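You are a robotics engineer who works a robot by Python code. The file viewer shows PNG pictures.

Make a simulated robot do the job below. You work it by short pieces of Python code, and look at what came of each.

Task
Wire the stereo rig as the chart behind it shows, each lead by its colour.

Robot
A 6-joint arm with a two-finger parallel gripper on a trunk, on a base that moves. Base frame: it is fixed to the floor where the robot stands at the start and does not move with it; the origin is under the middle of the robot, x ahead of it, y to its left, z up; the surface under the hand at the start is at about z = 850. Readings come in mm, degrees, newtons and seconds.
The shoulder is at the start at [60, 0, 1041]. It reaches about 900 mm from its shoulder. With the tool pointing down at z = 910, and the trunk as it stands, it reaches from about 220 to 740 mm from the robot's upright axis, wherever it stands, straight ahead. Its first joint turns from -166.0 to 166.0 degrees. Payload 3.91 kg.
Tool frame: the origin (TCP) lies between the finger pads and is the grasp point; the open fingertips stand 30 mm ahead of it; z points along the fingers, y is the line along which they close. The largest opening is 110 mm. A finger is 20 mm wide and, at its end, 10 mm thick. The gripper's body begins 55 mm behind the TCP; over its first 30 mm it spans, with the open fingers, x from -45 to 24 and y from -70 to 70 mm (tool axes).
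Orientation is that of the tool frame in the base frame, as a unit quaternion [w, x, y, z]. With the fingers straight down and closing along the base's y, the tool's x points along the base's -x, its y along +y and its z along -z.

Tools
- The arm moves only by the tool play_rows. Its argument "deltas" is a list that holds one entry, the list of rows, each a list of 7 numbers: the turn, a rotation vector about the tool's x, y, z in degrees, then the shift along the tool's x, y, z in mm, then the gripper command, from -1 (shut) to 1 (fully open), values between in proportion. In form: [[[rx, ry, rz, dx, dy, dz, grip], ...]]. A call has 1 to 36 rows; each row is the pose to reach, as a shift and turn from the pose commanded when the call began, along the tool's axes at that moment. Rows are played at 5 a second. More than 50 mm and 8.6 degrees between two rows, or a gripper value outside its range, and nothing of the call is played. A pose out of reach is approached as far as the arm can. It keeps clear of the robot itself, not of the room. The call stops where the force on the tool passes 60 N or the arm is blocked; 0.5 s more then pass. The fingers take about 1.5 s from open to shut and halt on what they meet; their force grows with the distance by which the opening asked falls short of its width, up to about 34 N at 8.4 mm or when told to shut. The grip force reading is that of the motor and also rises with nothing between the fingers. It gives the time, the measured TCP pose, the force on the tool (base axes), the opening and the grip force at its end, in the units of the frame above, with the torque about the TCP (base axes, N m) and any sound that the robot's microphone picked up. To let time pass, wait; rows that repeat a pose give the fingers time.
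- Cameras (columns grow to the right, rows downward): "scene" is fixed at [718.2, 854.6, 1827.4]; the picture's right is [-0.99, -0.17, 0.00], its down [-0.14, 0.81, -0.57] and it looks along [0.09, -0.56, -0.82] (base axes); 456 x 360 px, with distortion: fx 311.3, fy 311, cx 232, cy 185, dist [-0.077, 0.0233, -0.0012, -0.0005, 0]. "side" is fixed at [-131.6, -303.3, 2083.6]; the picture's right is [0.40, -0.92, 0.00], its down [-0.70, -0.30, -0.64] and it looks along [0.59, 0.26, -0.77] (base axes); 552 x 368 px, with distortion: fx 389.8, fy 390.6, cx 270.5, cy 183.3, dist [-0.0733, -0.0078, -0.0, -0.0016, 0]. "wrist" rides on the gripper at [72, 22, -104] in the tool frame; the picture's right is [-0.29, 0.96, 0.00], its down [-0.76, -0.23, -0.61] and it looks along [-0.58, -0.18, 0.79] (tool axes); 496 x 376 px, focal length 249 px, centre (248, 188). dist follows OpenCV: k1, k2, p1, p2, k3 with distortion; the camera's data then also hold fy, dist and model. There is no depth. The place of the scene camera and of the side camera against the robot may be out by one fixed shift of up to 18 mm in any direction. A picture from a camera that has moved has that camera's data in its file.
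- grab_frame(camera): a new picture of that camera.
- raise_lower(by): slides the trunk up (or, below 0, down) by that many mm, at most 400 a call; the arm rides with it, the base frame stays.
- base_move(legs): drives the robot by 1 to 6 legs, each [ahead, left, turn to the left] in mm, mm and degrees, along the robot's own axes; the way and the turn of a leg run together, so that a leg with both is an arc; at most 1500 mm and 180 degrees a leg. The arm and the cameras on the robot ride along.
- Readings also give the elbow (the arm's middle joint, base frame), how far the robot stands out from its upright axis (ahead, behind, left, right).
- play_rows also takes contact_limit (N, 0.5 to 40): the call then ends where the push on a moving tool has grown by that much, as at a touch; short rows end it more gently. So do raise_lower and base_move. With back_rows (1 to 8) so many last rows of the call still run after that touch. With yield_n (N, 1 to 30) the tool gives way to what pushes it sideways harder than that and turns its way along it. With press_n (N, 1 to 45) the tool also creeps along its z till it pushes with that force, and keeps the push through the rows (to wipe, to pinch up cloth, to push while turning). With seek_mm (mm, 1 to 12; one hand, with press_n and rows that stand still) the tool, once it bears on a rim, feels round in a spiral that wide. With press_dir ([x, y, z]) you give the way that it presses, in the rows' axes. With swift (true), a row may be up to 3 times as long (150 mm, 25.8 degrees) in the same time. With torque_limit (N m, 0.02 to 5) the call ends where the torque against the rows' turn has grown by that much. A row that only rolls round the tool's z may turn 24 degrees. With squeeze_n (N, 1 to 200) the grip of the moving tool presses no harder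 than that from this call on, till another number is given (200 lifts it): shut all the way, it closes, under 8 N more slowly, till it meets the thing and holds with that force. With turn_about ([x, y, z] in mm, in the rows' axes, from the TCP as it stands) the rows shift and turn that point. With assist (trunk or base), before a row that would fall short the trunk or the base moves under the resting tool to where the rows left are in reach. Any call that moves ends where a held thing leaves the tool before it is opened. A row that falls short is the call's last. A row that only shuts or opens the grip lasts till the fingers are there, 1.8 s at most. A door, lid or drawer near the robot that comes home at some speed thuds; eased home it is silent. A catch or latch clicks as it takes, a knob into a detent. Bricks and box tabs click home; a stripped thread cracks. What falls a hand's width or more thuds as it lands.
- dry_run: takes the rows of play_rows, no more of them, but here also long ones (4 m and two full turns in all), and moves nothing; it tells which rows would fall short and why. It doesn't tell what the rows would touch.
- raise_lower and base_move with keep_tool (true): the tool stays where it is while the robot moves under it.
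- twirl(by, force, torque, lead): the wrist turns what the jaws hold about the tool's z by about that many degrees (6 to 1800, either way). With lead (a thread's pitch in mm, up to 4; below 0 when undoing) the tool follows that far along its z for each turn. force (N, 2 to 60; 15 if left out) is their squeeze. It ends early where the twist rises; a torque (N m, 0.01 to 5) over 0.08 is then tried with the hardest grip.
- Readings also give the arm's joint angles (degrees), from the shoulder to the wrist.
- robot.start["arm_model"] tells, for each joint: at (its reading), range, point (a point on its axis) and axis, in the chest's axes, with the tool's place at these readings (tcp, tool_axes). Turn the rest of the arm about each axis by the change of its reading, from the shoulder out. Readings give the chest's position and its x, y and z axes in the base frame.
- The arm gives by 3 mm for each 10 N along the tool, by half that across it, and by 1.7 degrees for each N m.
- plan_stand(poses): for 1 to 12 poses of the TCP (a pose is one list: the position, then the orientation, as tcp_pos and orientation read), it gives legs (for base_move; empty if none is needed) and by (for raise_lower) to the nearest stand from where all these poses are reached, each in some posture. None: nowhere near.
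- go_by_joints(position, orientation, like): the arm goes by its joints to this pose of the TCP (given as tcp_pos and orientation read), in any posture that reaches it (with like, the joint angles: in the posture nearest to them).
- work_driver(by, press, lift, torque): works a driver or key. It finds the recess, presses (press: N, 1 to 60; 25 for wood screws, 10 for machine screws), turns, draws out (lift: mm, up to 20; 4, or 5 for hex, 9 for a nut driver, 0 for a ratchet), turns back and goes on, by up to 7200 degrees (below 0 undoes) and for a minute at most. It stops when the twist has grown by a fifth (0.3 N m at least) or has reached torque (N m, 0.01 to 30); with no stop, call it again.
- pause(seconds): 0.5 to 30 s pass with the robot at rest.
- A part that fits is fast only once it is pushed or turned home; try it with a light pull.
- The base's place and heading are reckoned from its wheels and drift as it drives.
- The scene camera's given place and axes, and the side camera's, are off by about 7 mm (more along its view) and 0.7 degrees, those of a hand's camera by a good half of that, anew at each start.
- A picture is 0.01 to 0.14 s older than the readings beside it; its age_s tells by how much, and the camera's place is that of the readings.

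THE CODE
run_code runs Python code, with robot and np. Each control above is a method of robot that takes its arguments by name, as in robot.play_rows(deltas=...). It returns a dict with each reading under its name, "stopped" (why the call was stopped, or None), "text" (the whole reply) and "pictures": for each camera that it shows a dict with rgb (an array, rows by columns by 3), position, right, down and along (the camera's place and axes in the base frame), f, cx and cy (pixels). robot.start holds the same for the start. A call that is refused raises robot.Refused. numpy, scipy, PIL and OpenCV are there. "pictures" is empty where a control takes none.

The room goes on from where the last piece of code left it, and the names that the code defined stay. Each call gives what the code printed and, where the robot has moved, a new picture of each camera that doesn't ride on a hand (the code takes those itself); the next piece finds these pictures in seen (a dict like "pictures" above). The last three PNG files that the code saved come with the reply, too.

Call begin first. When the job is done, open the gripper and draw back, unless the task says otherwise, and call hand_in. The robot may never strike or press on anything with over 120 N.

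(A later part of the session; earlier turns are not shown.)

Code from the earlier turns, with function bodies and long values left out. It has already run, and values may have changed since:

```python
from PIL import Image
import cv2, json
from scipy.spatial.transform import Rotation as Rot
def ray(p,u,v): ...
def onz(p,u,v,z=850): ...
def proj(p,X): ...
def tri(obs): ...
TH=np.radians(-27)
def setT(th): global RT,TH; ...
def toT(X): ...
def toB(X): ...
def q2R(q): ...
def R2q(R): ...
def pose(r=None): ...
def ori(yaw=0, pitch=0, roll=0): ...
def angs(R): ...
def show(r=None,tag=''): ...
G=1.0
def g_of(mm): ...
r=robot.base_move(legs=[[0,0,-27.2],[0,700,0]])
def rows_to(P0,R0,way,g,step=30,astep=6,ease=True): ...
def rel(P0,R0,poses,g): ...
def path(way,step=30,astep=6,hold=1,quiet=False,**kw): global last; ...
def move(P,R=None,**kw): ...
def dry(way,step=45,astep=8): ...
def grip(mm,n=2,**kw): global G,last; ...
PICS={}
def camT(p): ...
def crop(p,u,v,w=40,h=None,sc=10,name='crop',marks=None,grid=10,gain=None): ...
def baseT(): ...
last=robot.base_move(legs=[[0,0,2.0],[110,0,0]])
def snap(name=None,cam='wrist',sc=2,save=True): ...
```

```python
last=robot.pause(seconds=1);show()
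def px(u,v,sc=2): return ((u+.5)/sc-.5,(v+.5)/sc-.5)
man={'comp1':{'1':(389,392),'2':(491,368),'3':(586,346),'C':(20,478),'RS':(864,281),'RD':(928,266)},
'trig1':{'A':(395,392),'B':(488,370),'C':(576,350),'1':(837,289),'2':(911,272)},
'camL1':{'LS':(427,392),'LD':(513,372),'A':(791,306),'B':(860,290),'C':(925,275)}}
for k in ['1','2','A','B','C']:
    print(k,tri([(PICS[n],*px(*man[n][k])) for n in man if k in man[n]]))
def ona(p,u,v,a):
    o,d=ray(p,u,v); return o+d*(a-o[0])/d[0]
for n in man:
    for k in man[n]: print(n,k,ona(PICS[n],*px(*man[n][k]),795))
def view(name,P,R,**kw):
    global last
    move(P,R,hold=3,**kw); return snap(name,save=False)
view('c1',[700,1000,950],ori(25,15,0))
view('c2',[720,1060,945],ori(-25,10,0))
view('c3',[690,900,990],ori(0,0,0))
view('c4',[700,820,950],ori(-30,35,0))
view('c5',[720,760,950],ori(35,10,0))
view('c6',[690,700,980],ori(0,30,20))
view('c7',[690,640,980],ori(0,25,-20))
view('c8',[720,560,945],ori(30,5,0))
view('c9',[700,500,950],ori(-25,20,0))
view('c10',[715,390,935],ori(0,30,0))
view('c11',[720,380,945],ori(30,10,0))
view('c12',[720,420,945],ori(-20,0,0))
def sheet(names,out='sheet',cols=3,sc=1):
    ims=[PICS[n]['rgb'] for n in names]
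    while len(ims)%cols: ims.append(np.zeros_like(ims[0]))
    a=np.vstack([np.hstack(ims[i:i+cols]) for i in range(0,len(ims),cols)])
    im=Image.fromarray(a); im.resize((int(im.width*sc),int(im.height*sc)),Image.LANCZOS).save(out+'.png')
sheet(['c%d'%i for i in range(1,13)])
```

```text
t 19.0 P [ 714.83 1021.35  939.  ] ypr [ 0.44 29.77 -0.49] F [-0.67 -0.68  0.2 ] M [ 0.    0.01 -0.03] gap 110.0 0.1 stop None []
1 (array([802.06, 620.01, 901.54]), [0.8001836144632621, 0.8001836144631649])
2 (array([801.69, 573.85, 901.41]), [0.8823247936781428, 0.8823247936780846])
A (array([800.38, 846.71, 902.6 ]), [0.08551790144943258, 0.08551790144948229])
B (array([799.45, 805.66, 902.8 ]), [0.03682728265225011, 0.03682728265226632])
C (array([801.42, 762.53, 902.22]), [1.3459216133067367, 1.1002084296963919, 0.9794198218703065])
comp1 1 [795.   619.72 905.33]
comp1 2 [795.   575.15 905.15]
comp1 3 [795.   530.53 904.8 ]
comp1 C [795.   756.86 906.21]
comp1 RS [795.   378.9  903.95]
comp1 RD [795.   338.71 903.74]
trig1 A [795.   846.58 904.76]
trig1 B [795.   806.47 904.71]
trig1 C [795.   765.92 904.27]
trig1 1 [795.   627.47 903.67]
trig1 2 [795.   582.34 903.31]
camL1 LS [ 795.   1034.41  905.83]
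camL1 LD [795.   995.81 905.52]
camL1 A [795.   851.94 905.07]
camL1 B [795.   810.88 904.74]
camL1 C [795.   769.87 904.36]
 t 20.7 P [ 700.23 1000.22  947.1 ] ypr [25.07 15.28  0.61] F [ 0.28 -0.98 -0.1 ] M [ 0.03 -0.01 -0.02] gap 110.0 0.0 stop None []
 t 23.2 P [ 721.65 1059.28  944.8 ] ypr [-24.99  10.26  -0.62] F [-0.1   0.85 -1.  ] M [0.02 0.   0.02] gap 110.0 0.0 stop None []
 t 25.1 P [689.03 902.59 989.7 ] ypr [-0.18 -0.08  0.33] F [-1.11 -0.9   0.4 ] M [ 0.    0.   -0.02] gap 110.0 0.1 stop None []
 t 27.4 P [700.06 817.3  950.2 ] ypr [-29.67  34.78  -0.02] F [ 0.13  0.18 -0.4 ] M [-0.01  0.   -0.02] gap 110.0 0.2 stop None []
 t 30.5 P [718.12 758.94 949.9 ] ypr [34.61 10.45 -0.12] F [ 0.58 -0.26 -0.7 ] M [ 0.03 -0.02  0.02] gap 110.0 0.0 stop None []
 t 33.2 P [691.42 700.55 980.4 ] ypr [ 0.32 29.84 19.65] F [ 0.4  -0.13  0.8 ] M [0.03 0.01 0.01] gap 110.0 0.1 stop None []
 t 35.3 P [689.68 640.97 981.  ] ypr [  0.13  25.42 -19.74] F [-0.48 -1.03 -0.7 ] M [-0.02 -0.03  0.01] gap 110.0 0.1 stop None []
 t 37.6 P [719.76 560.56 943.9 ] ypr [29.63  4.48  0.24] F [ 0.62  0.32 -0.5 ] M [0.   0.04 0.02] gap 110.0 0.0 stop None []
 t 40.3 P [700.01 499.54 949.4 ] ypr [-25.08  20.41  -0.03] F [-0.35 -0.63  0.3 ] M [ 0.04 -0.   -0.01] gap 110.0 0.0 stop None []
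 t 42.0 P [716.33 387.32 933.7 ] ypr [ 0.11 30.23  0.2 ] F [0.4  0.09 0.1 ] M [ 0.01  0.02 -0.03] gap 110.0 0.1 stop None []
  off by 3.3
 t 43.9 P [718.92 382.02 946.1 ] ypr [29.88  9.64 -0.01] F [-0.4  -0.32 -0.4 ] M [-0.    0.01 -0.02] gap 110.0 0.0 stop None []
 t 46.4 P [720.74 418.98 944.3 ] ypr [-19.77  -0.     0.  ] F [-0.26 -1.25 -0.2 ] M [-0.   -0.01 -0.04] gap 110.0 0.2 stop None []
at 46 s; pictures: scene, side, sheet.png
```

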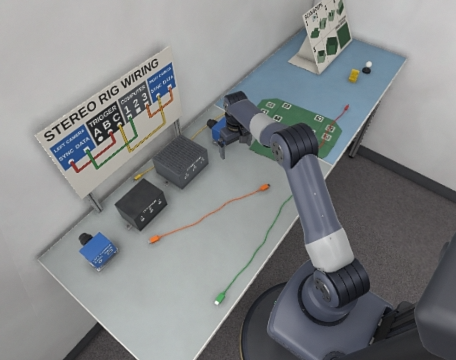

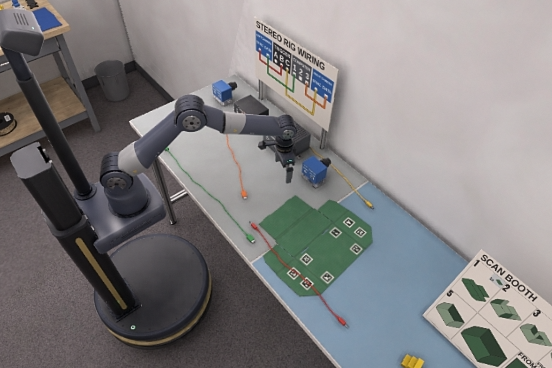

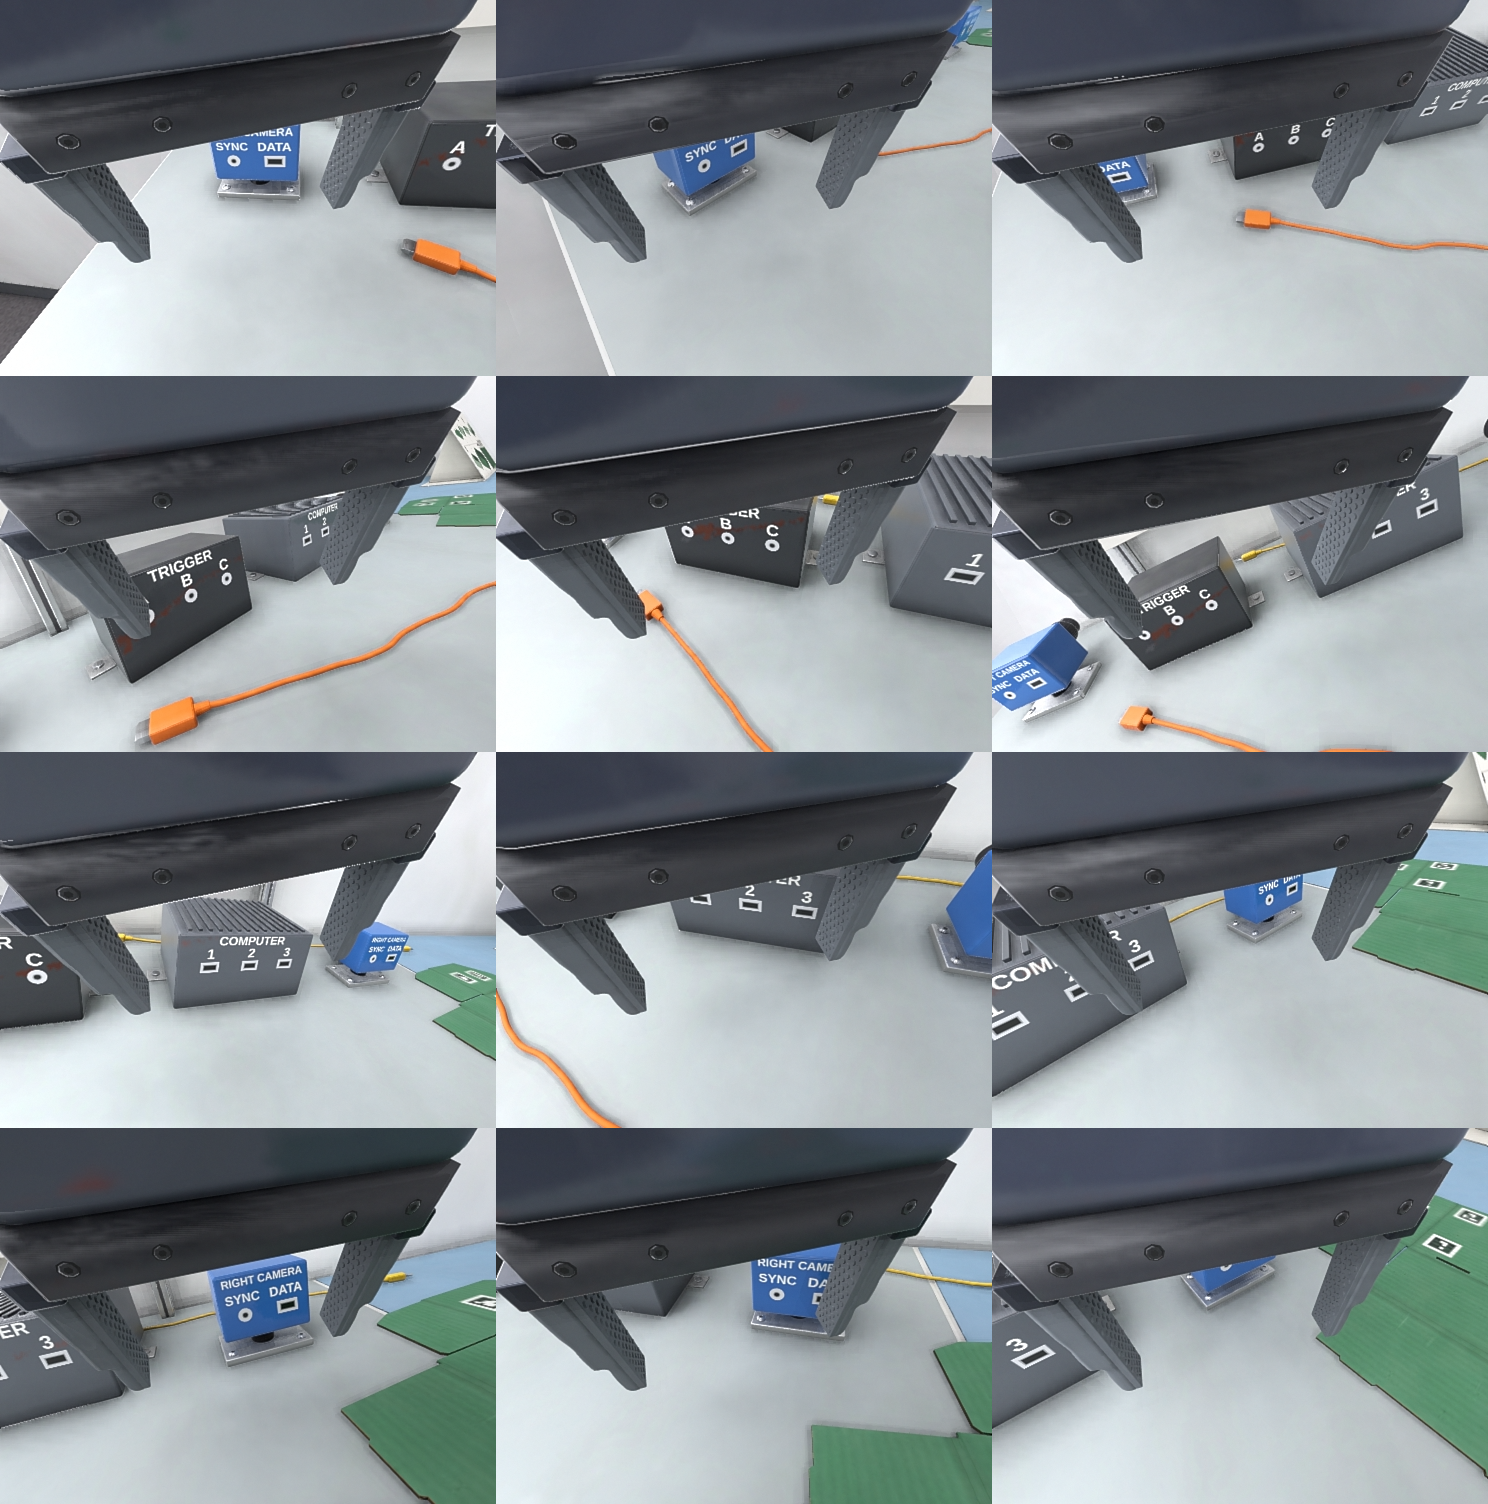

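```python
from scipy.optimize import least_squares
def rectify(p,C,ex,ey,w,h,res=0.2):
    xs=np.arange(-w,w+1e-6,res);ys=np.arange(-h,h+1e-6,res)
    X,Y=np.meshgrid(xs,ys)
    Pw=np.array(C)+X[...,None]*np.array(ex)+Y[...,None]*np.array(ey)-p['position']
    z=Pw@p['along'];u=p['cx']+p['f']*(Pw@p['right'])/z;v=p['cy']+p['f']*(Pw@p['down'])/z
    return cv2.remap(p['rgb'],u.astype(np.float32),v.astype(np.float32),cv2.INTER_CUBIC),X,Y
RECT={'1','2','3','LD','RD'}
def tmpl(k,res=.2):
    xs=np.arange(-12,12+1e-6,res);ys=np.arange(-8,8+1e-6,res);X,Y=np.meshgrid(xs,ys)
    if k in RECT: t=((abs(X)<10)&(abs(Y)<6.3))&~((abs(X)<7.2)&(abs(Y)<3.5))
    else: t=(np.hypot(X,Y)<6.5)&(np.hypot(X,Y)>3)
    return cv2.GaussianBlur(t.astype(np.float32),(0,0),.6/res)
def findsock(p,k,C,yaw=0,rng=6):
    ex=np.array([np.sin(np.radians(yaw)),-np.cos(np.radians(yaw)),0]);ey=np.array([0,0,-1.])
    im,X,Y=rectify(p,C,ex,ey,12+rng,8+rng)
    g=im[...,0].astype(np.float32)
    m=cv2.matchTemplate(g,tmpl(k),cv2.TM_CCOEFF_NORMED)
    j,i=np.unravel_index(m.argmax(),m.shape)
    Q=np.array(C)+ex*(i*.2-rng)+ey*(j*.2-rng)
    return proj(p,Q)[0],float(m.max()),im
SOCK={'1':[802,620,902],'2':[802,574,902],'3':[802,529,902],'A':[800,846,902],'B':[800,805,902],'C':[800,763,902],'LS':[802,1034,902],'LD':[802,995,902],'RS':[800,374,902],'RD':[800,334,902]}
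SOCK={k:np.array(v,float) for k,v in SOCK.items()}
names=['comp1','trig1','camL1']+['c%d'%i for i in range(1,13)]
def collect(names,thr=.72,rng=6):
    obs=[]
    for n in names:
        p=PICS[n]
        for k,C in SOCK.items():
            if (C-p['position'])@p['along']<30: continue
            u,v=proj(p,C)[0]
            if not(12<u<484 and 12<v<364): continue
            uv,sc,im=findsock(p,k,C,rng=rng)
            if sc>thr: obs.append((n,k,uv,sc,im))
    return obs
obs=collect(names)
print([(o[0],o[1],round(o[3],2)) for o in obs])
def corr(p,c):
    q=dict(p);Rc=np.stack([p['right'],p['down'],p['along']],1)
    U,_,Vt=np.linalg.svd(Rc);Rc=U@Vt
    q['position']=p['position']+Rc@c[:3];R2=Rc@Rot.from_rotvec(np.radians(c[3:6])).as_matrix()
    q['right'],q['down'],q['along']=R2.T
    if len(c)>6:q['f']=p['f']*(1+c[6]/100)
    return q
keys=list(SOCK)
def res(x):
    c=x[:7];S=x[7:].reshape(-1,3);r=[]
    for n,k,uv,sc,_ in obs: r+=list(proj(corr(PICS[n],c),S[keys.index(k)])[0]-uv)
    return np.r_[r,c[:3]/4*.5,c[3:6]/.4*.5,c[6]/.5*.5]
f=least_squares(res,np.r_[np.zeros(7),np.array([SOCK[k] for k in keys]).ravel()],loss='soft_l1')
print(f.x[:7],np.sqrt(np.mean(f.fun**2)));print(np.sqrt(np.diag(np.linalg.inv(f.jac.T@f.jac)))[:10]*.5)
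for k,v in zip(keys,f.x[7:].reshape(-1,3)):print(k,v)
print([(o[0],o[1],np.round(f.fun[2*i:2*i+2],1).tolist()) for i,o in enumerate(obs)])
ims=[o[4] for o in obs]
while len(ims)%8: ims.append(np.zeros_like(ims[0]))
Image.fromarray(np.vstack([np.hstack(ims[i:i+8]) for i in range(0,len(ims),8)])).save('sheet.png')
```

```text
[('comp1', '1', 0.96), ('comp1', '2', 0.96), ('comp1', '3', 0.95), ('comp1', 'RS', 0.98), ('comp1', 'RD', 0.95), ('trig1', '1', 0.95), ('trig1', '2', 0.95), ('trig1', 'A', 0.97), ('trig1', 'B', 0.97), ('trig1', 'C', 0.97), ('camL1', 'A', 0.98), ('camL1', 'B', 0.98), ('camL1', 'C', 0.98), ('camL1', 'LS', 0.98), ('camL1', 'LD', 0.96), ('c1', 'A', 0.97), ('c1', 'LS', 0.97), ('c1', 'LD', 0.96), ('c2', 'LS', 0.97), ('c2', 'LD', 0.95), ('c3', '1', 0.92), ('c3', '2', 0.9), ('c3', 'A', 0.98), ('c3', 'B', 0.97), ('c3', 'C', 0.94), ('c3', 'LD', 0.94), ('c4', '1', 0.92), ('c4', '2', 0.92), ('c4', 'B', 0.97), ('c4', 'C', 0.98), ('c5', '1', 0.96), ('c5', 'A', 0.97), ('c5', 'B', 0.97), ('c5', 'C', 0.98), ('c6', '2', 0.83), ('c6', '3', 0.96), ('c6', 'A', 0.85), ('c6', 'B', 0.97), ('c6', 'C', 0.98), ('c6', 'LS', 0.96), ('c6', 'LD', 0.93), ('c7', '1', 0.95), ('c7', '2', 0.95), ('c7', '3', 0.95), ('c7', 'C', 0.96), ('c7', 'RS', 0.95), ('c7', 'RD', 0.91), ('c8', '2', 0.95), ('c8', '3', 0.95), ('c9', '3', 0.92), ('c9', 'RS', 0.97), ('c9', 'RD', 0.93), ('c10', '3', 0.96), ('c10', 'RS', 0.98), ('c10', 'RD', 0.96), ('c11', 'RS', 0.98), ('c12', '3', 0.95)]
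[ 3.57  3.17 -0.25  0.13 -0.22 -0.12 -0.09] 0.45919627513874084
[0.54 0.55 0.76 0.1  0.08 0.04 0.32 0.54 0.47 0.52]
1 [799.95 618.24 899.16]
2 [799.11 572.38 899.17]
3 [797.51 526.66 900.25]
A [800.19 844.58 899.69]
B [800.01 802.75 899.45]
C [799.94 760.71 899.35]
LS [ 802.05 1032.37  899.37]
LD [801.42 992.56 899.57]
RS [796.8  372.59 900.11]
RD [796.04 333.58 900.58]
[('comp1', '1', [0.2, 0.5]), ('comp1', '2', [0.0, 0.8]), ('comp1', '3', [0.2, 0.2]), ('comp1', 'RS', [0.5, -0.0]), ('comp1', 'RD', [0.5, -0.3]), ('trig1', '1', [0.3, -0.7]), ('trig1', '2', [0.6, -0.5]), ('trig1', 'A', [0.2, -1.1]), ('trig1', 'B', [0.3, -0.9]), ('trig1', 'C', [0.4, -0.6]), ('camL1', 'A', [-0.5, 0.1]), ('camL1', 'B', [-0.8, 0.4]), ('camL1', 'C', [-0.9, 0.3]), ('camL1', 'LS', [-0.5, -0.3]), ('camL1', 'LD', [-0.7, -0.3]), ('c1', 'A', [-0.2, 0.8]), ('c1', 'LS', [-0.1, 0.7]), ('c1', 'LD', [-0.4, 0.7]), ('c2', 'LS', [0.3, -0.2]), ('c2', 'LD', [0.2, -0.1]), ('c3', '1', [-0.2, -0.5]), ('c3', '2', [-0.0, -0.2]), ('c3', 'A', [0.8, -0.3]), ('c3', 'B', [0.5, -0.1]), ('c3', 'C', [0.5, -0.2]), ('c3', 'LD', [1.3, -0.7]), ('c4', '1', [-0.2, 0.0]), ('c4', '2', [-0.1, 0.1]), ('c4', 'B', [0.1, 0.0]), ('c4', 'C', [0.1, -0.1]), ('c5', '1', [-0.2, 0.2]), ('c5', 'A', [0.1, 0.3]), ('c5', 'B', [-0.0, 0.3]), ('c5', 'C', [-0.0, 0.3]), ('c6', '2', [-0.2, 0.3]), ('c6', '3', [0.7, -0.3]), ('c6', 'A', [-0.6, 0.2]), ('c6', 'B', [-0.4, 0.5]), ('c6', 'C', [-0.2, 0.4]), ('c6', 'LS', [0.2, -0.2]), ('c6', 'LD', [-0.2, 0.1]), ('c7', '1', [-0.1, -0.0]), ('c7', '2', [-0.2, 0.2]), ('c7', '3', [0.2, -0.1]), ('c7', 'C', [-0.1, 0.0]), ('c7', 'RS', [-0.2, 0.0]), ('c7', 'RD', [-0.3, -0.0]), ('c8', '2', [0.3, -0.7]), ('c8', '3', [-0.1, -0.8]), ('c9', '3', [-1.7, 1.0]), ('c9', 'RS', [-0.5, 0.5]), ('c9', 'RD', [-0.6, 0.6]), ('c10', '3',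 [0.6, -0.5]), ('c10', 'RS', [0.8, -0.0]), ('c10', 'RD', [0.1, -0.1]), ('c11', 'RS', [-0.5, -0.5]), ('c12', '3', [0.1, 0.5])]
at 46 s; pictures: sheet.png
```

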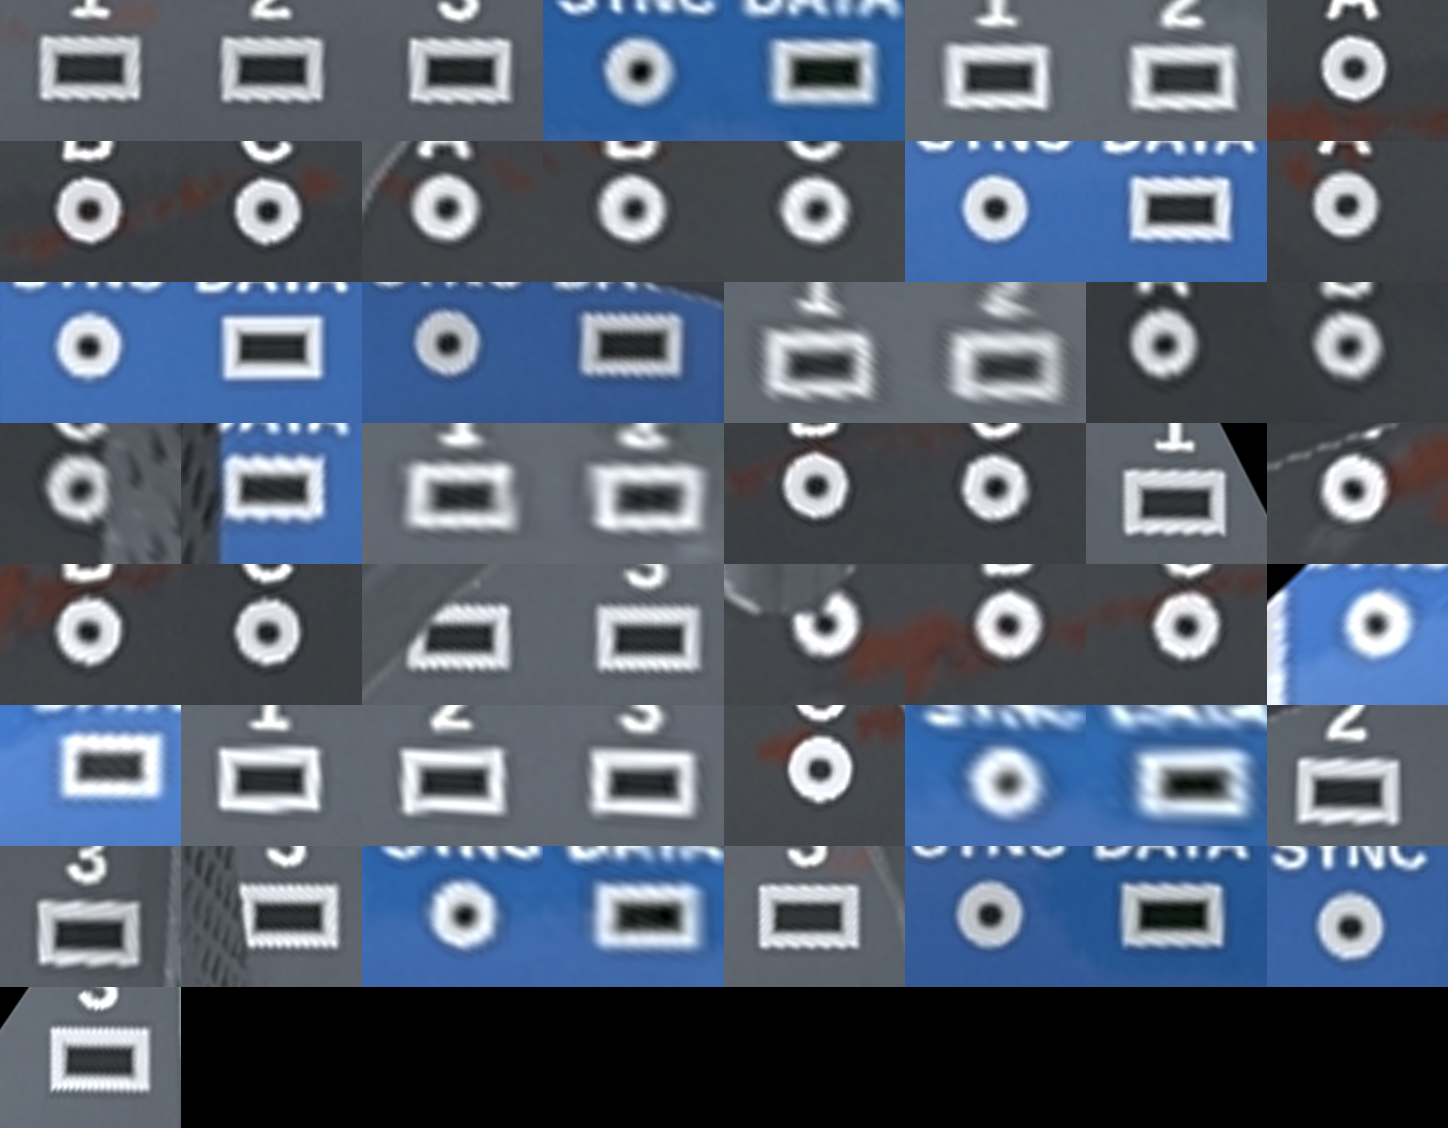

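```python
CAL=f.x[:7].copy()
for k,v in zip(keys,f.x[7:].reshape(-1,3)): SOCK[k]=v.copy()
RAW={n:PICS[n] for n in names}
for n in names: PICS[n]=corr(RAW[n],CAL)
_snap=snap
def snap(name=None,cam='wrist',sc=2,save=True):
    p=_snap(name,cam,sc,save)
    if cam=='wrist':
        if name: RAW[name]=p
        p=corr(p,CAL)
        if name: PICS[name]=p
    return p
path([([650,500,1030],ori(0,20,0)),([660,690,1150],ori(10,70,0))]); snap('chart')
move([620,820,960],ori(30,0,0),hold=3); snap('o1')
move([735,885,920],ori(70,0,0),hold=3); snap('o2')
```

```text
t 49.9 P [ 659.52  689.58 1151.4 ] ypr [ 9.56 70.14  0.02] F [-0.58  0.04  0.1 ] M [ 0.02 -0.02  0.01] gap 110.0 0.1 stop None []
 t 53.4 P [620.32 822.24 959.2 ] ypr [30.32 -0.23  0.01] F [ 0.09 -0.63 -0.3 ] M [-0.    0.01 -0.01] gap 110.0 0.1 stop None []
 t 55.4 P [732.01 885.43 920.9 ] ypr [69.82 -0.02  0.26] F [-3.29 -2.35  0.  ] M [ 0.04 -0.02 -0.11] gap 109.7 0.0 stop None []
  off by 3.2
at 55 s; pictures: scene, side, chart.png, o1.png, o2.png
```

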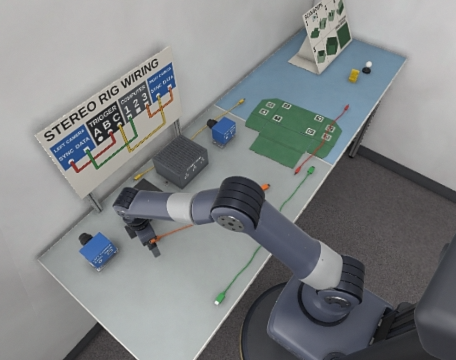

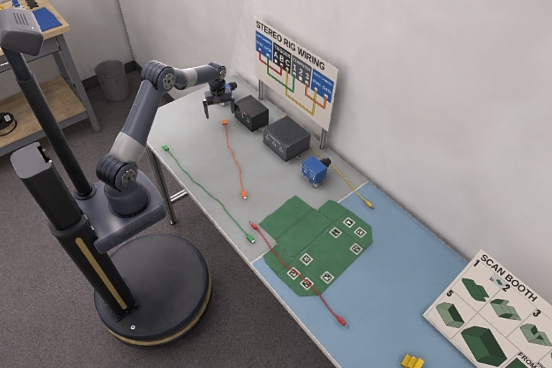

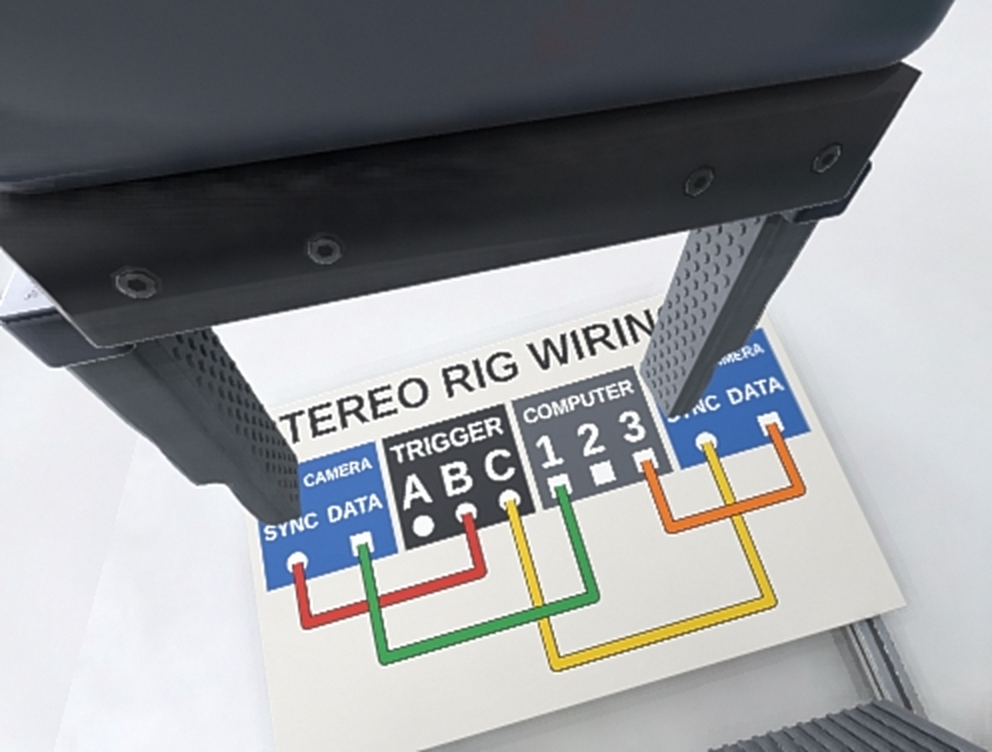

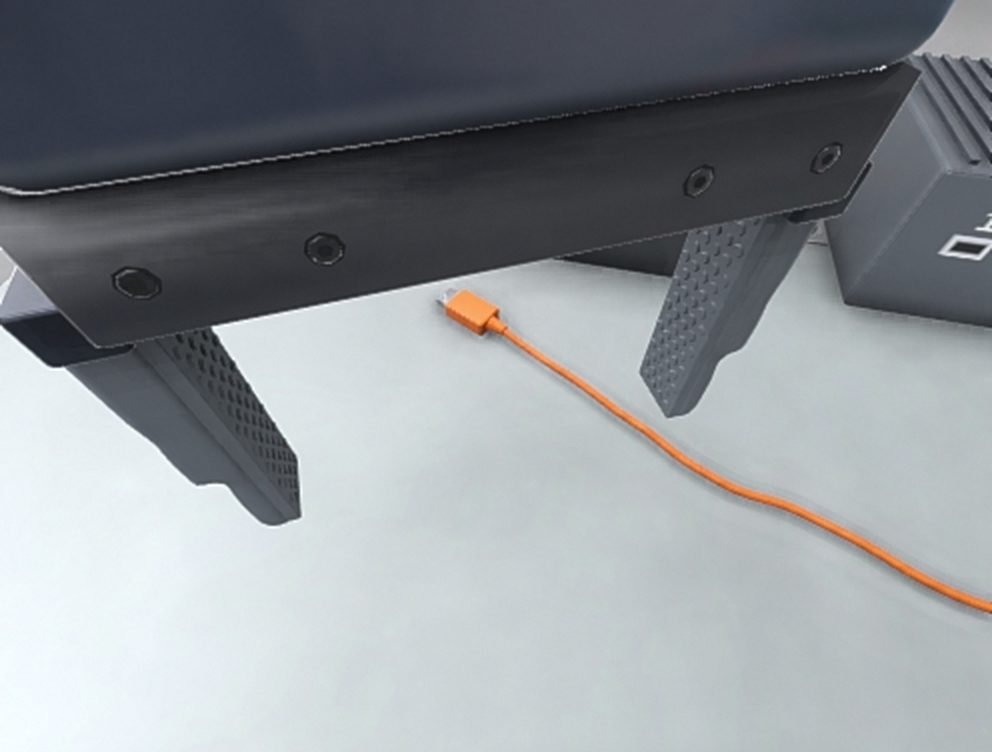

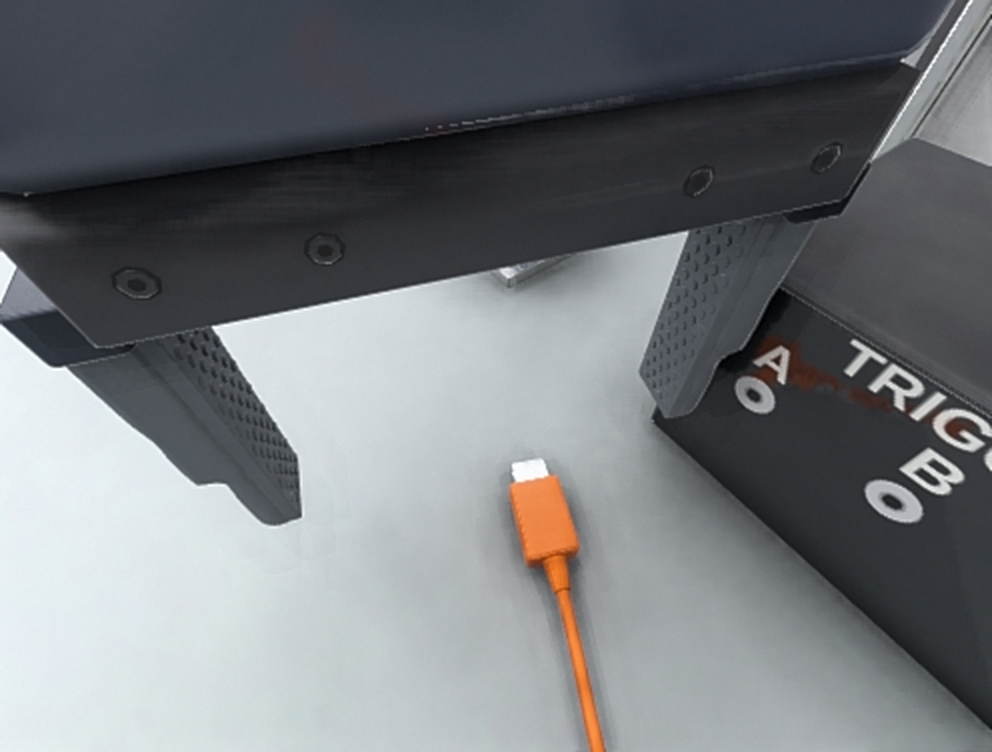

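```python
move([705,880,930],ori(70,0,0))
grip(60)
move([700,830,915],ori(70,0,0),hold=3); snap('o3',save=False)
move([690,880,910],ori(20,15,0),hold=3); snap('o4',save=False)
ims=[]
for n in ['o2','o3','o4','camL1','trig1','c4']:
    p=PICS[n];u,v=proj(p,[735,877,857])[0]
    ims.append(np.array(crop(p,u,v,44,sc=6,name=None)))
Image.fromarray(np.vstack([np.hstack(ims[:3]),np.hstack(ims[3:])])).save('sheet.png')
```

```text
t 56.7 P [707.   880.32 929.4 ] ypr [70.18  0.13 -0.3 ] F [0.04 0.36 0.2 ] M [-0.01 -0.   -0.04] gap 109.7 0.1 stop None []
grip t 57.9 P [706.15 880.   929.8 ] ypr [70.18  0.09 -0.4 ] F [-0.28  1.21  0.  ] M [-0.01  0.03  0.02] gap 59.5 0.2 stop None []
 t 59.0 P [700.6  828.57 916.1 ] ypr [69.71  0.08  0.21] F [-0.17 -0.99  0.1 ] M [ 0.02  0.01 -0.03] gap 59.5 0.2 stop None []
 t 61.5 P [690.29 878.32 910.3 ] ypr [20.38 15.29  0.19] F [ 0.36 -0.27 -0.1 ] M [-0.    0.01  0.05] gap 59.5 0.0 stop None []
at 62 s; pictures: scene, side, sheet.png
```

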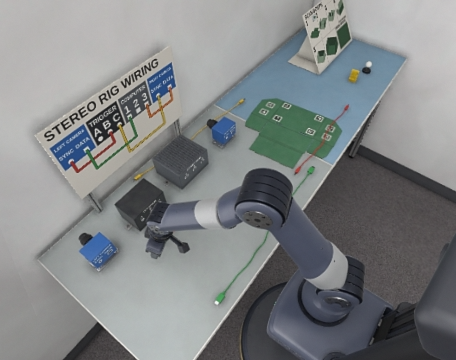

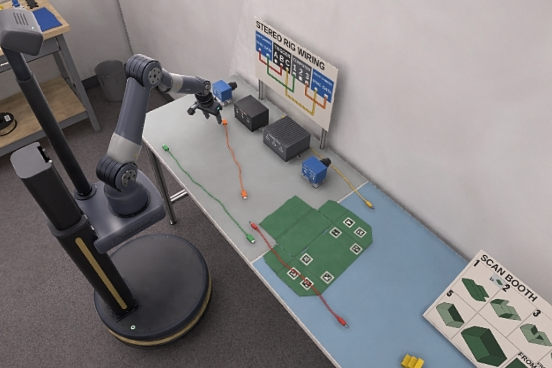

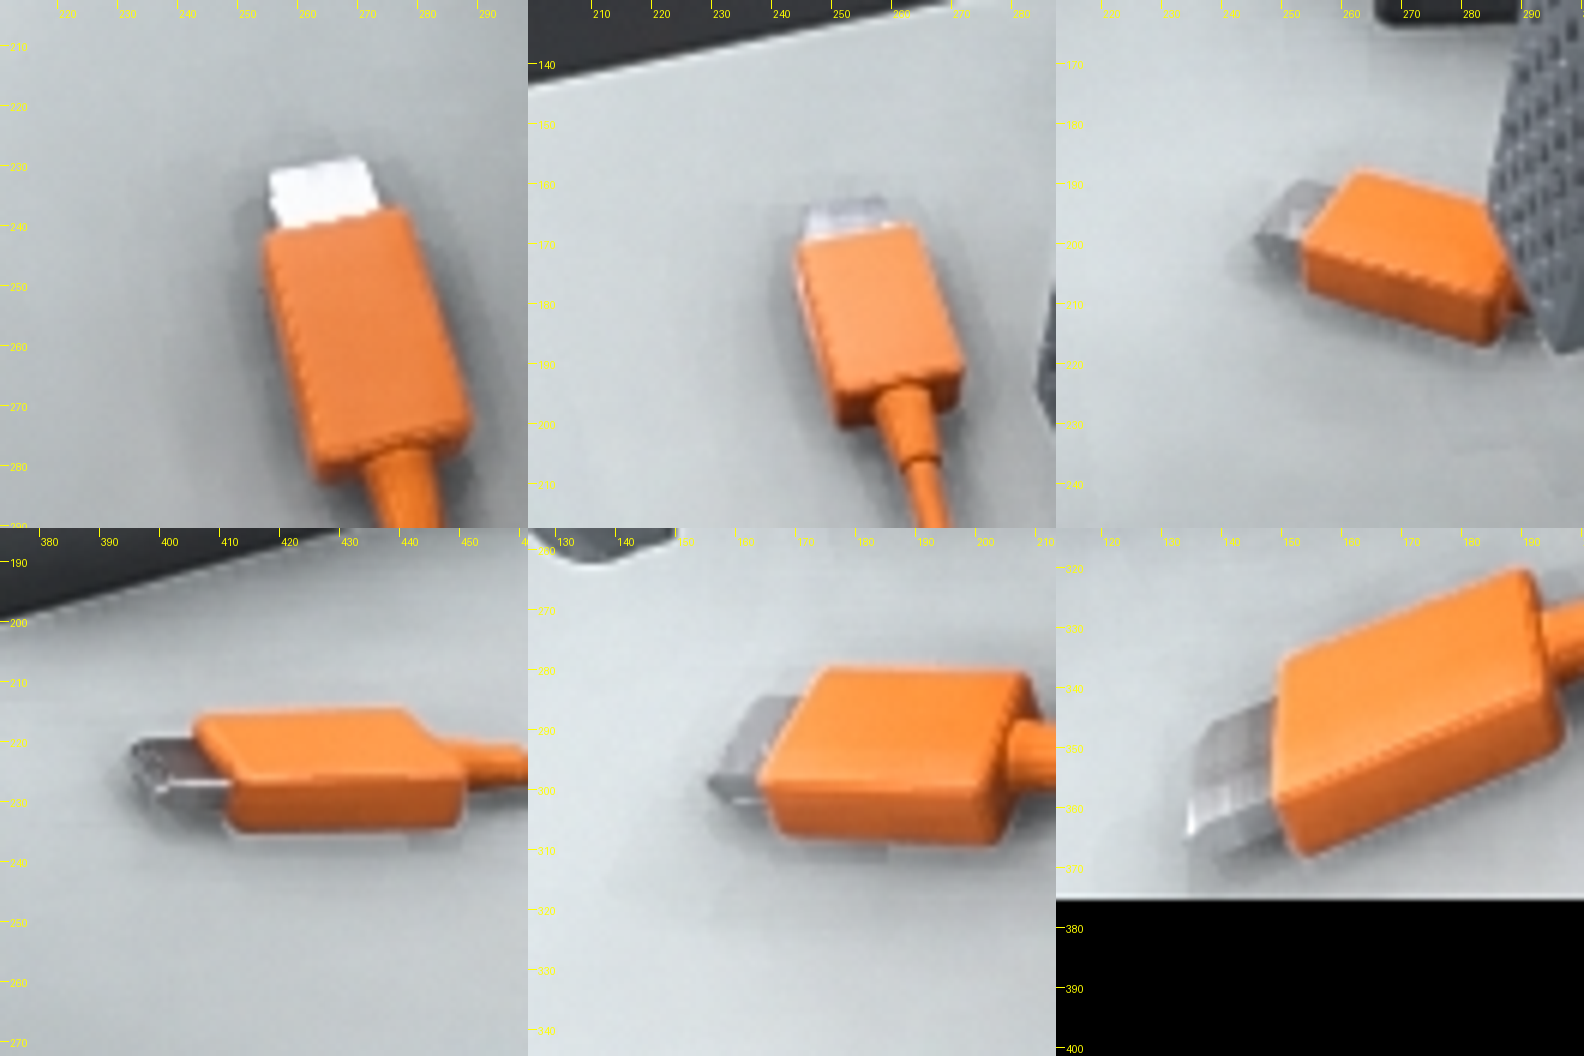

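```python
pk={'FL':{'o2':(254.3,241),'o3':(244.3,169.5),'trig1':(163.7,297.7),'camL1':(411.5,226.7),'c4':(148.3,358)},
'FR':{'o2':(278.3,236.5),'o3':(264,166.3),'trig1':(174.7,279),'camL1':(405.3,215.5),'c4':(150,335)},
'BL':{'o2':(262.7,280),'o3':(251,195.5),'trig1':(200.5,299.5),'camL1':(451,226),'c4':(193,339)},
'BR':{'o2':(289,272.5),'o3':(272.5,190.5),'trig1':(208.5,280),'camL1':(441,214.3),'c4':(191,319.5)},
'bFL':{'trig1':(167.5,308),'camL1':(411.5,235),'c4':(154,368.5),'o4':(254,208)},
'bBL':{'trig1':(203.5,309.5),'camL1':(450,234.3),'c4':(197,349),'o4':(285,217)},
'tipL':{'o2':(255.3,231),'trig1':(155.3,299),'c4':(134,364.5),'camL1':(399,229.5),'o4':(245.3,199)},
'tipR':{'o2':(271,228.3),'trig1':(164.5,284.3),'c4':(137,347),'camL1':(395,221),'o4':(253,189.5)}}
Q={}
for k,d in pk.items():
    X,e=tri([(PICS[n],*uv) for n,uv in d.items()]);Q[k]=X;print(k,X,np.array(e))
n_=np.linalg.norm
print(n_(Q['FL']-Q['FR']),n_(Q['BL']-Q['BR']),n_(Q['FL']-Q['BL']),n_(Q['FR']-Q['BR']),n_(Q['tipL']-Q['tipR']),n_((Q['tipL']+Q['tipR']-Q['FL']-Q['FR'])[:2]/2))
d=Q['FL']+Q['FR']-Q['BL']-Q['BR'];print(np.degrees(np.arctan2(d[1],d[0])),(Q['FL']+Q['FR']+Q['BL']+Q['BR'])/4)
```

```text
FL [737.54 880.6  858.39] [0.62 0.38 0.17 0.23 0.3 ]
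FR [752.66 873.   858.92] [0.14 0.56 0.58 0.41 0.29]
BL [725.38 855.91 858.99] [0.89 1.08 0.73 0.28 1.04]
BR [740.93 848.85 859.42] [0.32 1.1  0.88 0.87 0.33]
bFL [737.   880.03 850.05] [0.6  0.29 0.18 0.56]
bBL [724.83 855.89 851.55] [0.66 0.39 0.46 0.92]
tipL [743.41 887.56 854.83] [0.26 0.45 0.89 0.52 0.74]
tipR [753.98 881.81 855.77] [0.38 0.1  0.5  0.48 0.92]
16.92981892970994 17.085490461133244 27.532038327484425 26.851906838066924 12.071328176682629 8.667989319924764
63.93763837927852 [739.13 864.59 858.93]
at 62 s; pictures: none, as the robot has not moved
```

```python
from scipy.spatial import ConvexHull
from scipy.optimize import minimize
DIM={'orange':(28,17.5,9),'green':(28,17.5,9),'red':(28,11,11),'yellow':(28,11,11)}
HUE={'orange':11,'green':66,'red':1,'yellow':24}
def cmask(rgb,col):
    hsv=cv2.cvtColor(rgb,cv2.COLOR_RGB2HSV).astype(np.float32)
    dh=np.abs((hsv[...,0]-HUE[col]+90)%180-90)
    wid={'orange':8,'green':16,'red':7,'yellow':7}[col]
    s0={'orange':100,'green':80,'red':95,'yellow':110}[col]
    return np.clip((hsv[...,1]-s0)/100+.5,0,1)*np.clip((wid+2-dh)/3,0,1)*(hsv[...,2]>50)
def boxpts(L,W,H,x0=0,r=0):
    out=[]
    for sx in(-1,1):
        for sy in(-1,1):
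            for sz in(-1,1):
                c=np.array([sx*L/2+x0,sy*W/2,sz*H/2])
                if r: out+=[c-r*np.array([sx,sy,sz])*m for m in ([0,1,1],[1,0,1],[1,1,0])]
                else: out.append(c)
    return np.array(out)
def conepts(x0,r0,x1,r1):
    t=np.linspace(0,2*np.pi,12,endpoint=False)
    return np.vstack([np.c_[np.full(12,x),r*np.cos(t),r*np.sin(t)] for x,r in((x0,r0),(x1,r1))])
def parts(col):
    L,W,H=DIM[col]
    return [boxpts(L,W,H,r=.7),conepts(-L/2,3.3,-L/2-11,2.5)]
def tippts(col):
    L,W,H=DIM[col]
    return boxpts(9,12,4.5,L/2+4.5) if col in('orange','green') else conepts(L/2,2,L/2+12,2)
def Rp(yaw,pitch=0,roll=0): return Rot.from_euler('ZYX',[yaw,-pitch,roll],degrees=True).as_matrix()
def pj(p,X):
    X=X-p['position'];z=X@p['along']
    return np.c_[p['cx']+p['f']*(X@p['right'])/z,p['cy']+p['f']*(X@p['down'])/z]
def sdf(p,prt,C,R,U):
    best=None
    for q in prt:
        h=ConvexHull(pj(p,C+q@R.T)).equations
        d=(U@h[:,:2].T+h[:,2]).max(1); best=d if best is None else np.minimum(best,d)
    return best
def fitplug(ns,col,C,yaw,free_z=False,out='fit',z=None):
    C=np.array(C,float);x=np.array([C[0],C[1],yaw,C[2]])
    for it,marg in enumerate((12,7,4)):
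        data=[]
        for n in ns:
            p=PICS[n];m=cmask(p['rgb'],col);V,U=np.mgrid[0:376,0:496];UV=np.c_[U.ravel(),V.ravel()].astype(float)
            Cc=np.array([x[0],x[1],x[3]]);L,W,H=DIM[col]
            d=sdf(p,[boxpts(L+2*marg-2,W+2*marg,H,x0=0)],Cc,Rp(x[2]),UV);sel=d<0
            data.append((p,UV[sel],m.ravel()[sel]))
        prt=parts(col)+[conepts(-20,2,-40,2)]
        def rs(y):
            zz=y[3] if free_z else C[2]
            return np.concatenate([1/(1+np.exp(np.clip(sdf(p,prt,np.array([y[0],y[1],zz]),Rp(y[2]),U)/(2.,1.,.5)[it],-30,30)))-m for p,U,m in data])
        f=least_squares(rs,x,diff_step=None,x_scale=[1,1,3,1]);x=f.x
        if not free_z:x[3]=C[2]
    Cc=np.array([x[0],x[1],x[3]]);print('plug',Cc,'yaw',round(x[2],1),'rms',round(float(np.sqrt(np.mean(f.fun**2))),3))
    if out: overlay(ns,col,Cc,Rp(x[2]),out)
    return Cc,x[2]
def overlay(ns,col,C,R,out='fit',w=50,sc=5):
    from PIL import ImageDraw
    ims=[]
    for n in ns:
        p=PICS[n];u,v=pj(p,C[None])[0];im=crop(p,u,v,w,sc=sc,name=None);u0,v0=int(round(u-w)),int(round(v-w));d=ImageDraw.Draw(im)
        for q in parts(col)+[tippts(col)]:
            uv=pj(p,C+q@R.T);h=uv[ConvexHull(uv).vertices];h=(h-[u0,v0]+.5)*sc
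            d.line([tuple(a) for a in np.vstack([h,h[:1]])],fill=(0,0,255))
        ims.append(np.array(im))
    Image.fromarray(np.hstack(ims)).save(out+'.png')
fitplug(['o2','o3','trig1'],'orange',[739,865,854.5],64,free_z=True,out='fit0')
path([([650,800,980],ori(0,0,0)),([560,500,940],ori(-110,0,0))],hold=3);snap('a1')
```

```text
plug [739.43 864.5  853.48] yaw 65.2 rms 0.123
 t 67.6 P [558.21 502.94 942.1 ] ypr [-110.18    0.4     0.09] F [ 0.18 -0.8   0.  ] M [-0.01  0.    0.01] gap 59.5 0.1 stop None []
  off by 4.0
at 68 s; pictures: scene, side, fit0.png, a1.png
```

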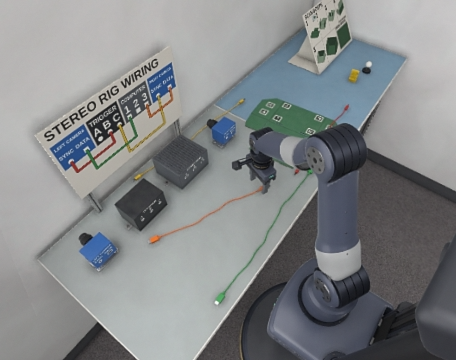

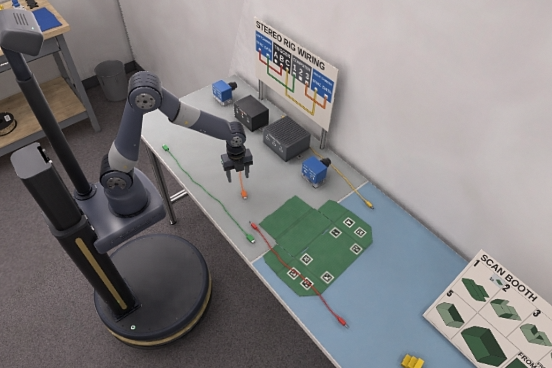

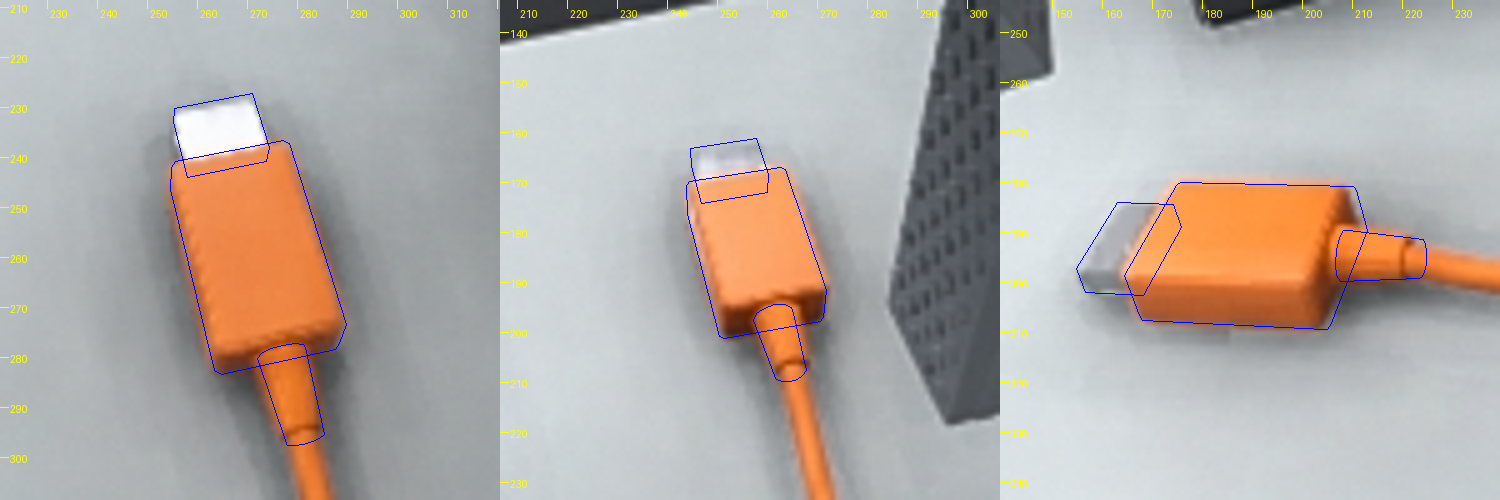

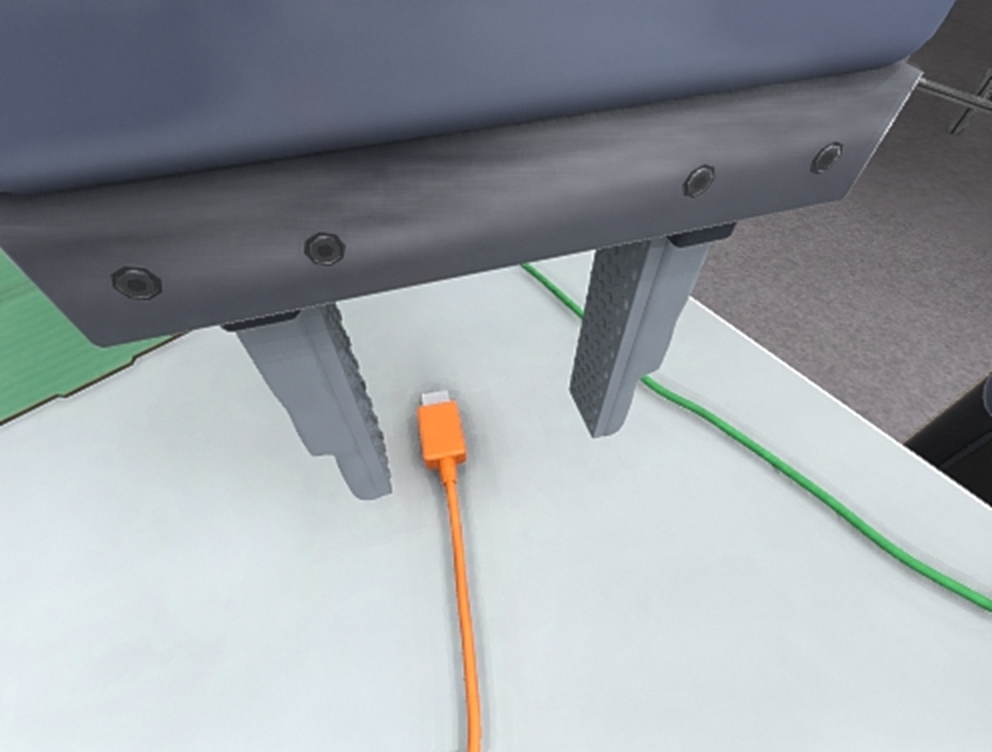

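```python
C0=onz(PICS['a1'],*px(442,432),856)
C,yw=fitplug(['a1'],'orange',[C0[0],C0[1],854],-112,out=None)
def fwd(yaw): return np.array([np.cos(np.radians(yaw)),np.sin(np.radians(yaw)),0])
def lft(yaw): return fwd(yaw+90)
grip(45)
T=C-fwd(yw)*4;T[2]=905
move(T,ori(yw),hold=3);print(T)
for i in range(3): last=robot.pause(seconds=.5);show()
for i in range(3): move(T,ori(yw),hold=2)
snap('a2');print(last['text'])
C,yw=fitplug(['a1','a2'],'orange',C,yw,free_z=True)
```

```text
plug [552.95 460.55 854.  ] yaw -114.8 rms 0.122
grip t 68.6 P [557.99 503.16 942.2 ] ypr [-110.18    0.4     0.09] F [0.09 0.05 0.7 ] M [-0.03  0.01 -0.01] gap 44.7 0.1 stop None []
 t 69.7 P [555.26 462.04 904.7 ] ypr [-114.46   -0.26   -0.39] F [-0.27  0.31  0.  ] M [-0.02  0.04  0.  ] gap 44.7 0.0 stop None []
[554.63 464.19 905.  ]
 t 70.2 P [555.3  462.18 904.7 ] ypr [-114.46   -0.11   -0.32] F [-0.81  0.04 -0.6 ] M [0.01 0.02 0.04] gap 44.7 0.0 stop None []
 t 70.7 P [555.3  462.18 904.7 ] ypr [-114.46   -0.22   -0.29] F [ 0.72 -0.53  0.3 ] M [0.   0.01 0.  ] gap 44.7 0.0 stop None []
 t 71.2 P [555.3  462.18 904.7 ] ypr [-114.46   -0.22   -0.29] F [ 0.27 -0.09 -0.4 ] M [ 0.04 -0.    0.06] gap 44.7 0.1 stop None []
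 t 71.9 P [555.59 464.68 903.7 ] ypr [-114.93   -0.      0.  ] F [-0.09 -0.27 -0.4 ] M [0.03 0.01 0.  ] gap 44.7 0.1 stop None []
 t 72.7 P [552.02 464.21 904.6 ] ypr [-114.93   -0.04   -0.11] F [-0.08 -0.72  0.1 ] M [ 0.02  0.01 -0.03] gap 44.7 0.0 stop None []
 t 73.4 P [556.4  464.42 906.3 ] ypr [-114.93   -0.      0.  ] F [ 0.89  0.9  -0.2 ] M [-0.    0.03  0.02] gap 44.7 0.1 stop None []
clock: 73.4
tcp_pos: [706.6, 161.2, 906.3]
orientation: [0.0, 0.945, 0.326, 0.0]
ft_force: [1.2, 0.4, -0.2]
mean force: [0.34, -0.12, 0.19]
moment: [0.01, 0.03, 0.02]
finger_gap: 44.7
grasp_force: 0.1
joint angles: [32.3, 38.4, 0.0, 90.2, -0.1, 51.3, 82.7]
elbow: [584.1, 371.4, 1343.4]
joints allow a turn about the tool's z of: [90.0, -250.0]
trunk travel left (down, up): [-481.0, 109.0]
robot x, y, heading: [427.1, 575.3, -27.1]
stands out: [513.0, 296.0, 296.0, 296.0]
chest position: [426.0, 572.0, 1040.9]
chest axes: [[0.8908, -0.4545, -0.0006], [0.4545, 0.8908, 0.0001], [0.0005, -0.0004, 1.0]]
plug [553.89 461.71 855.16] yaw -114.4 rms 0.119
at 73 s; pictures: scene, side, a2.png, fit.png
```

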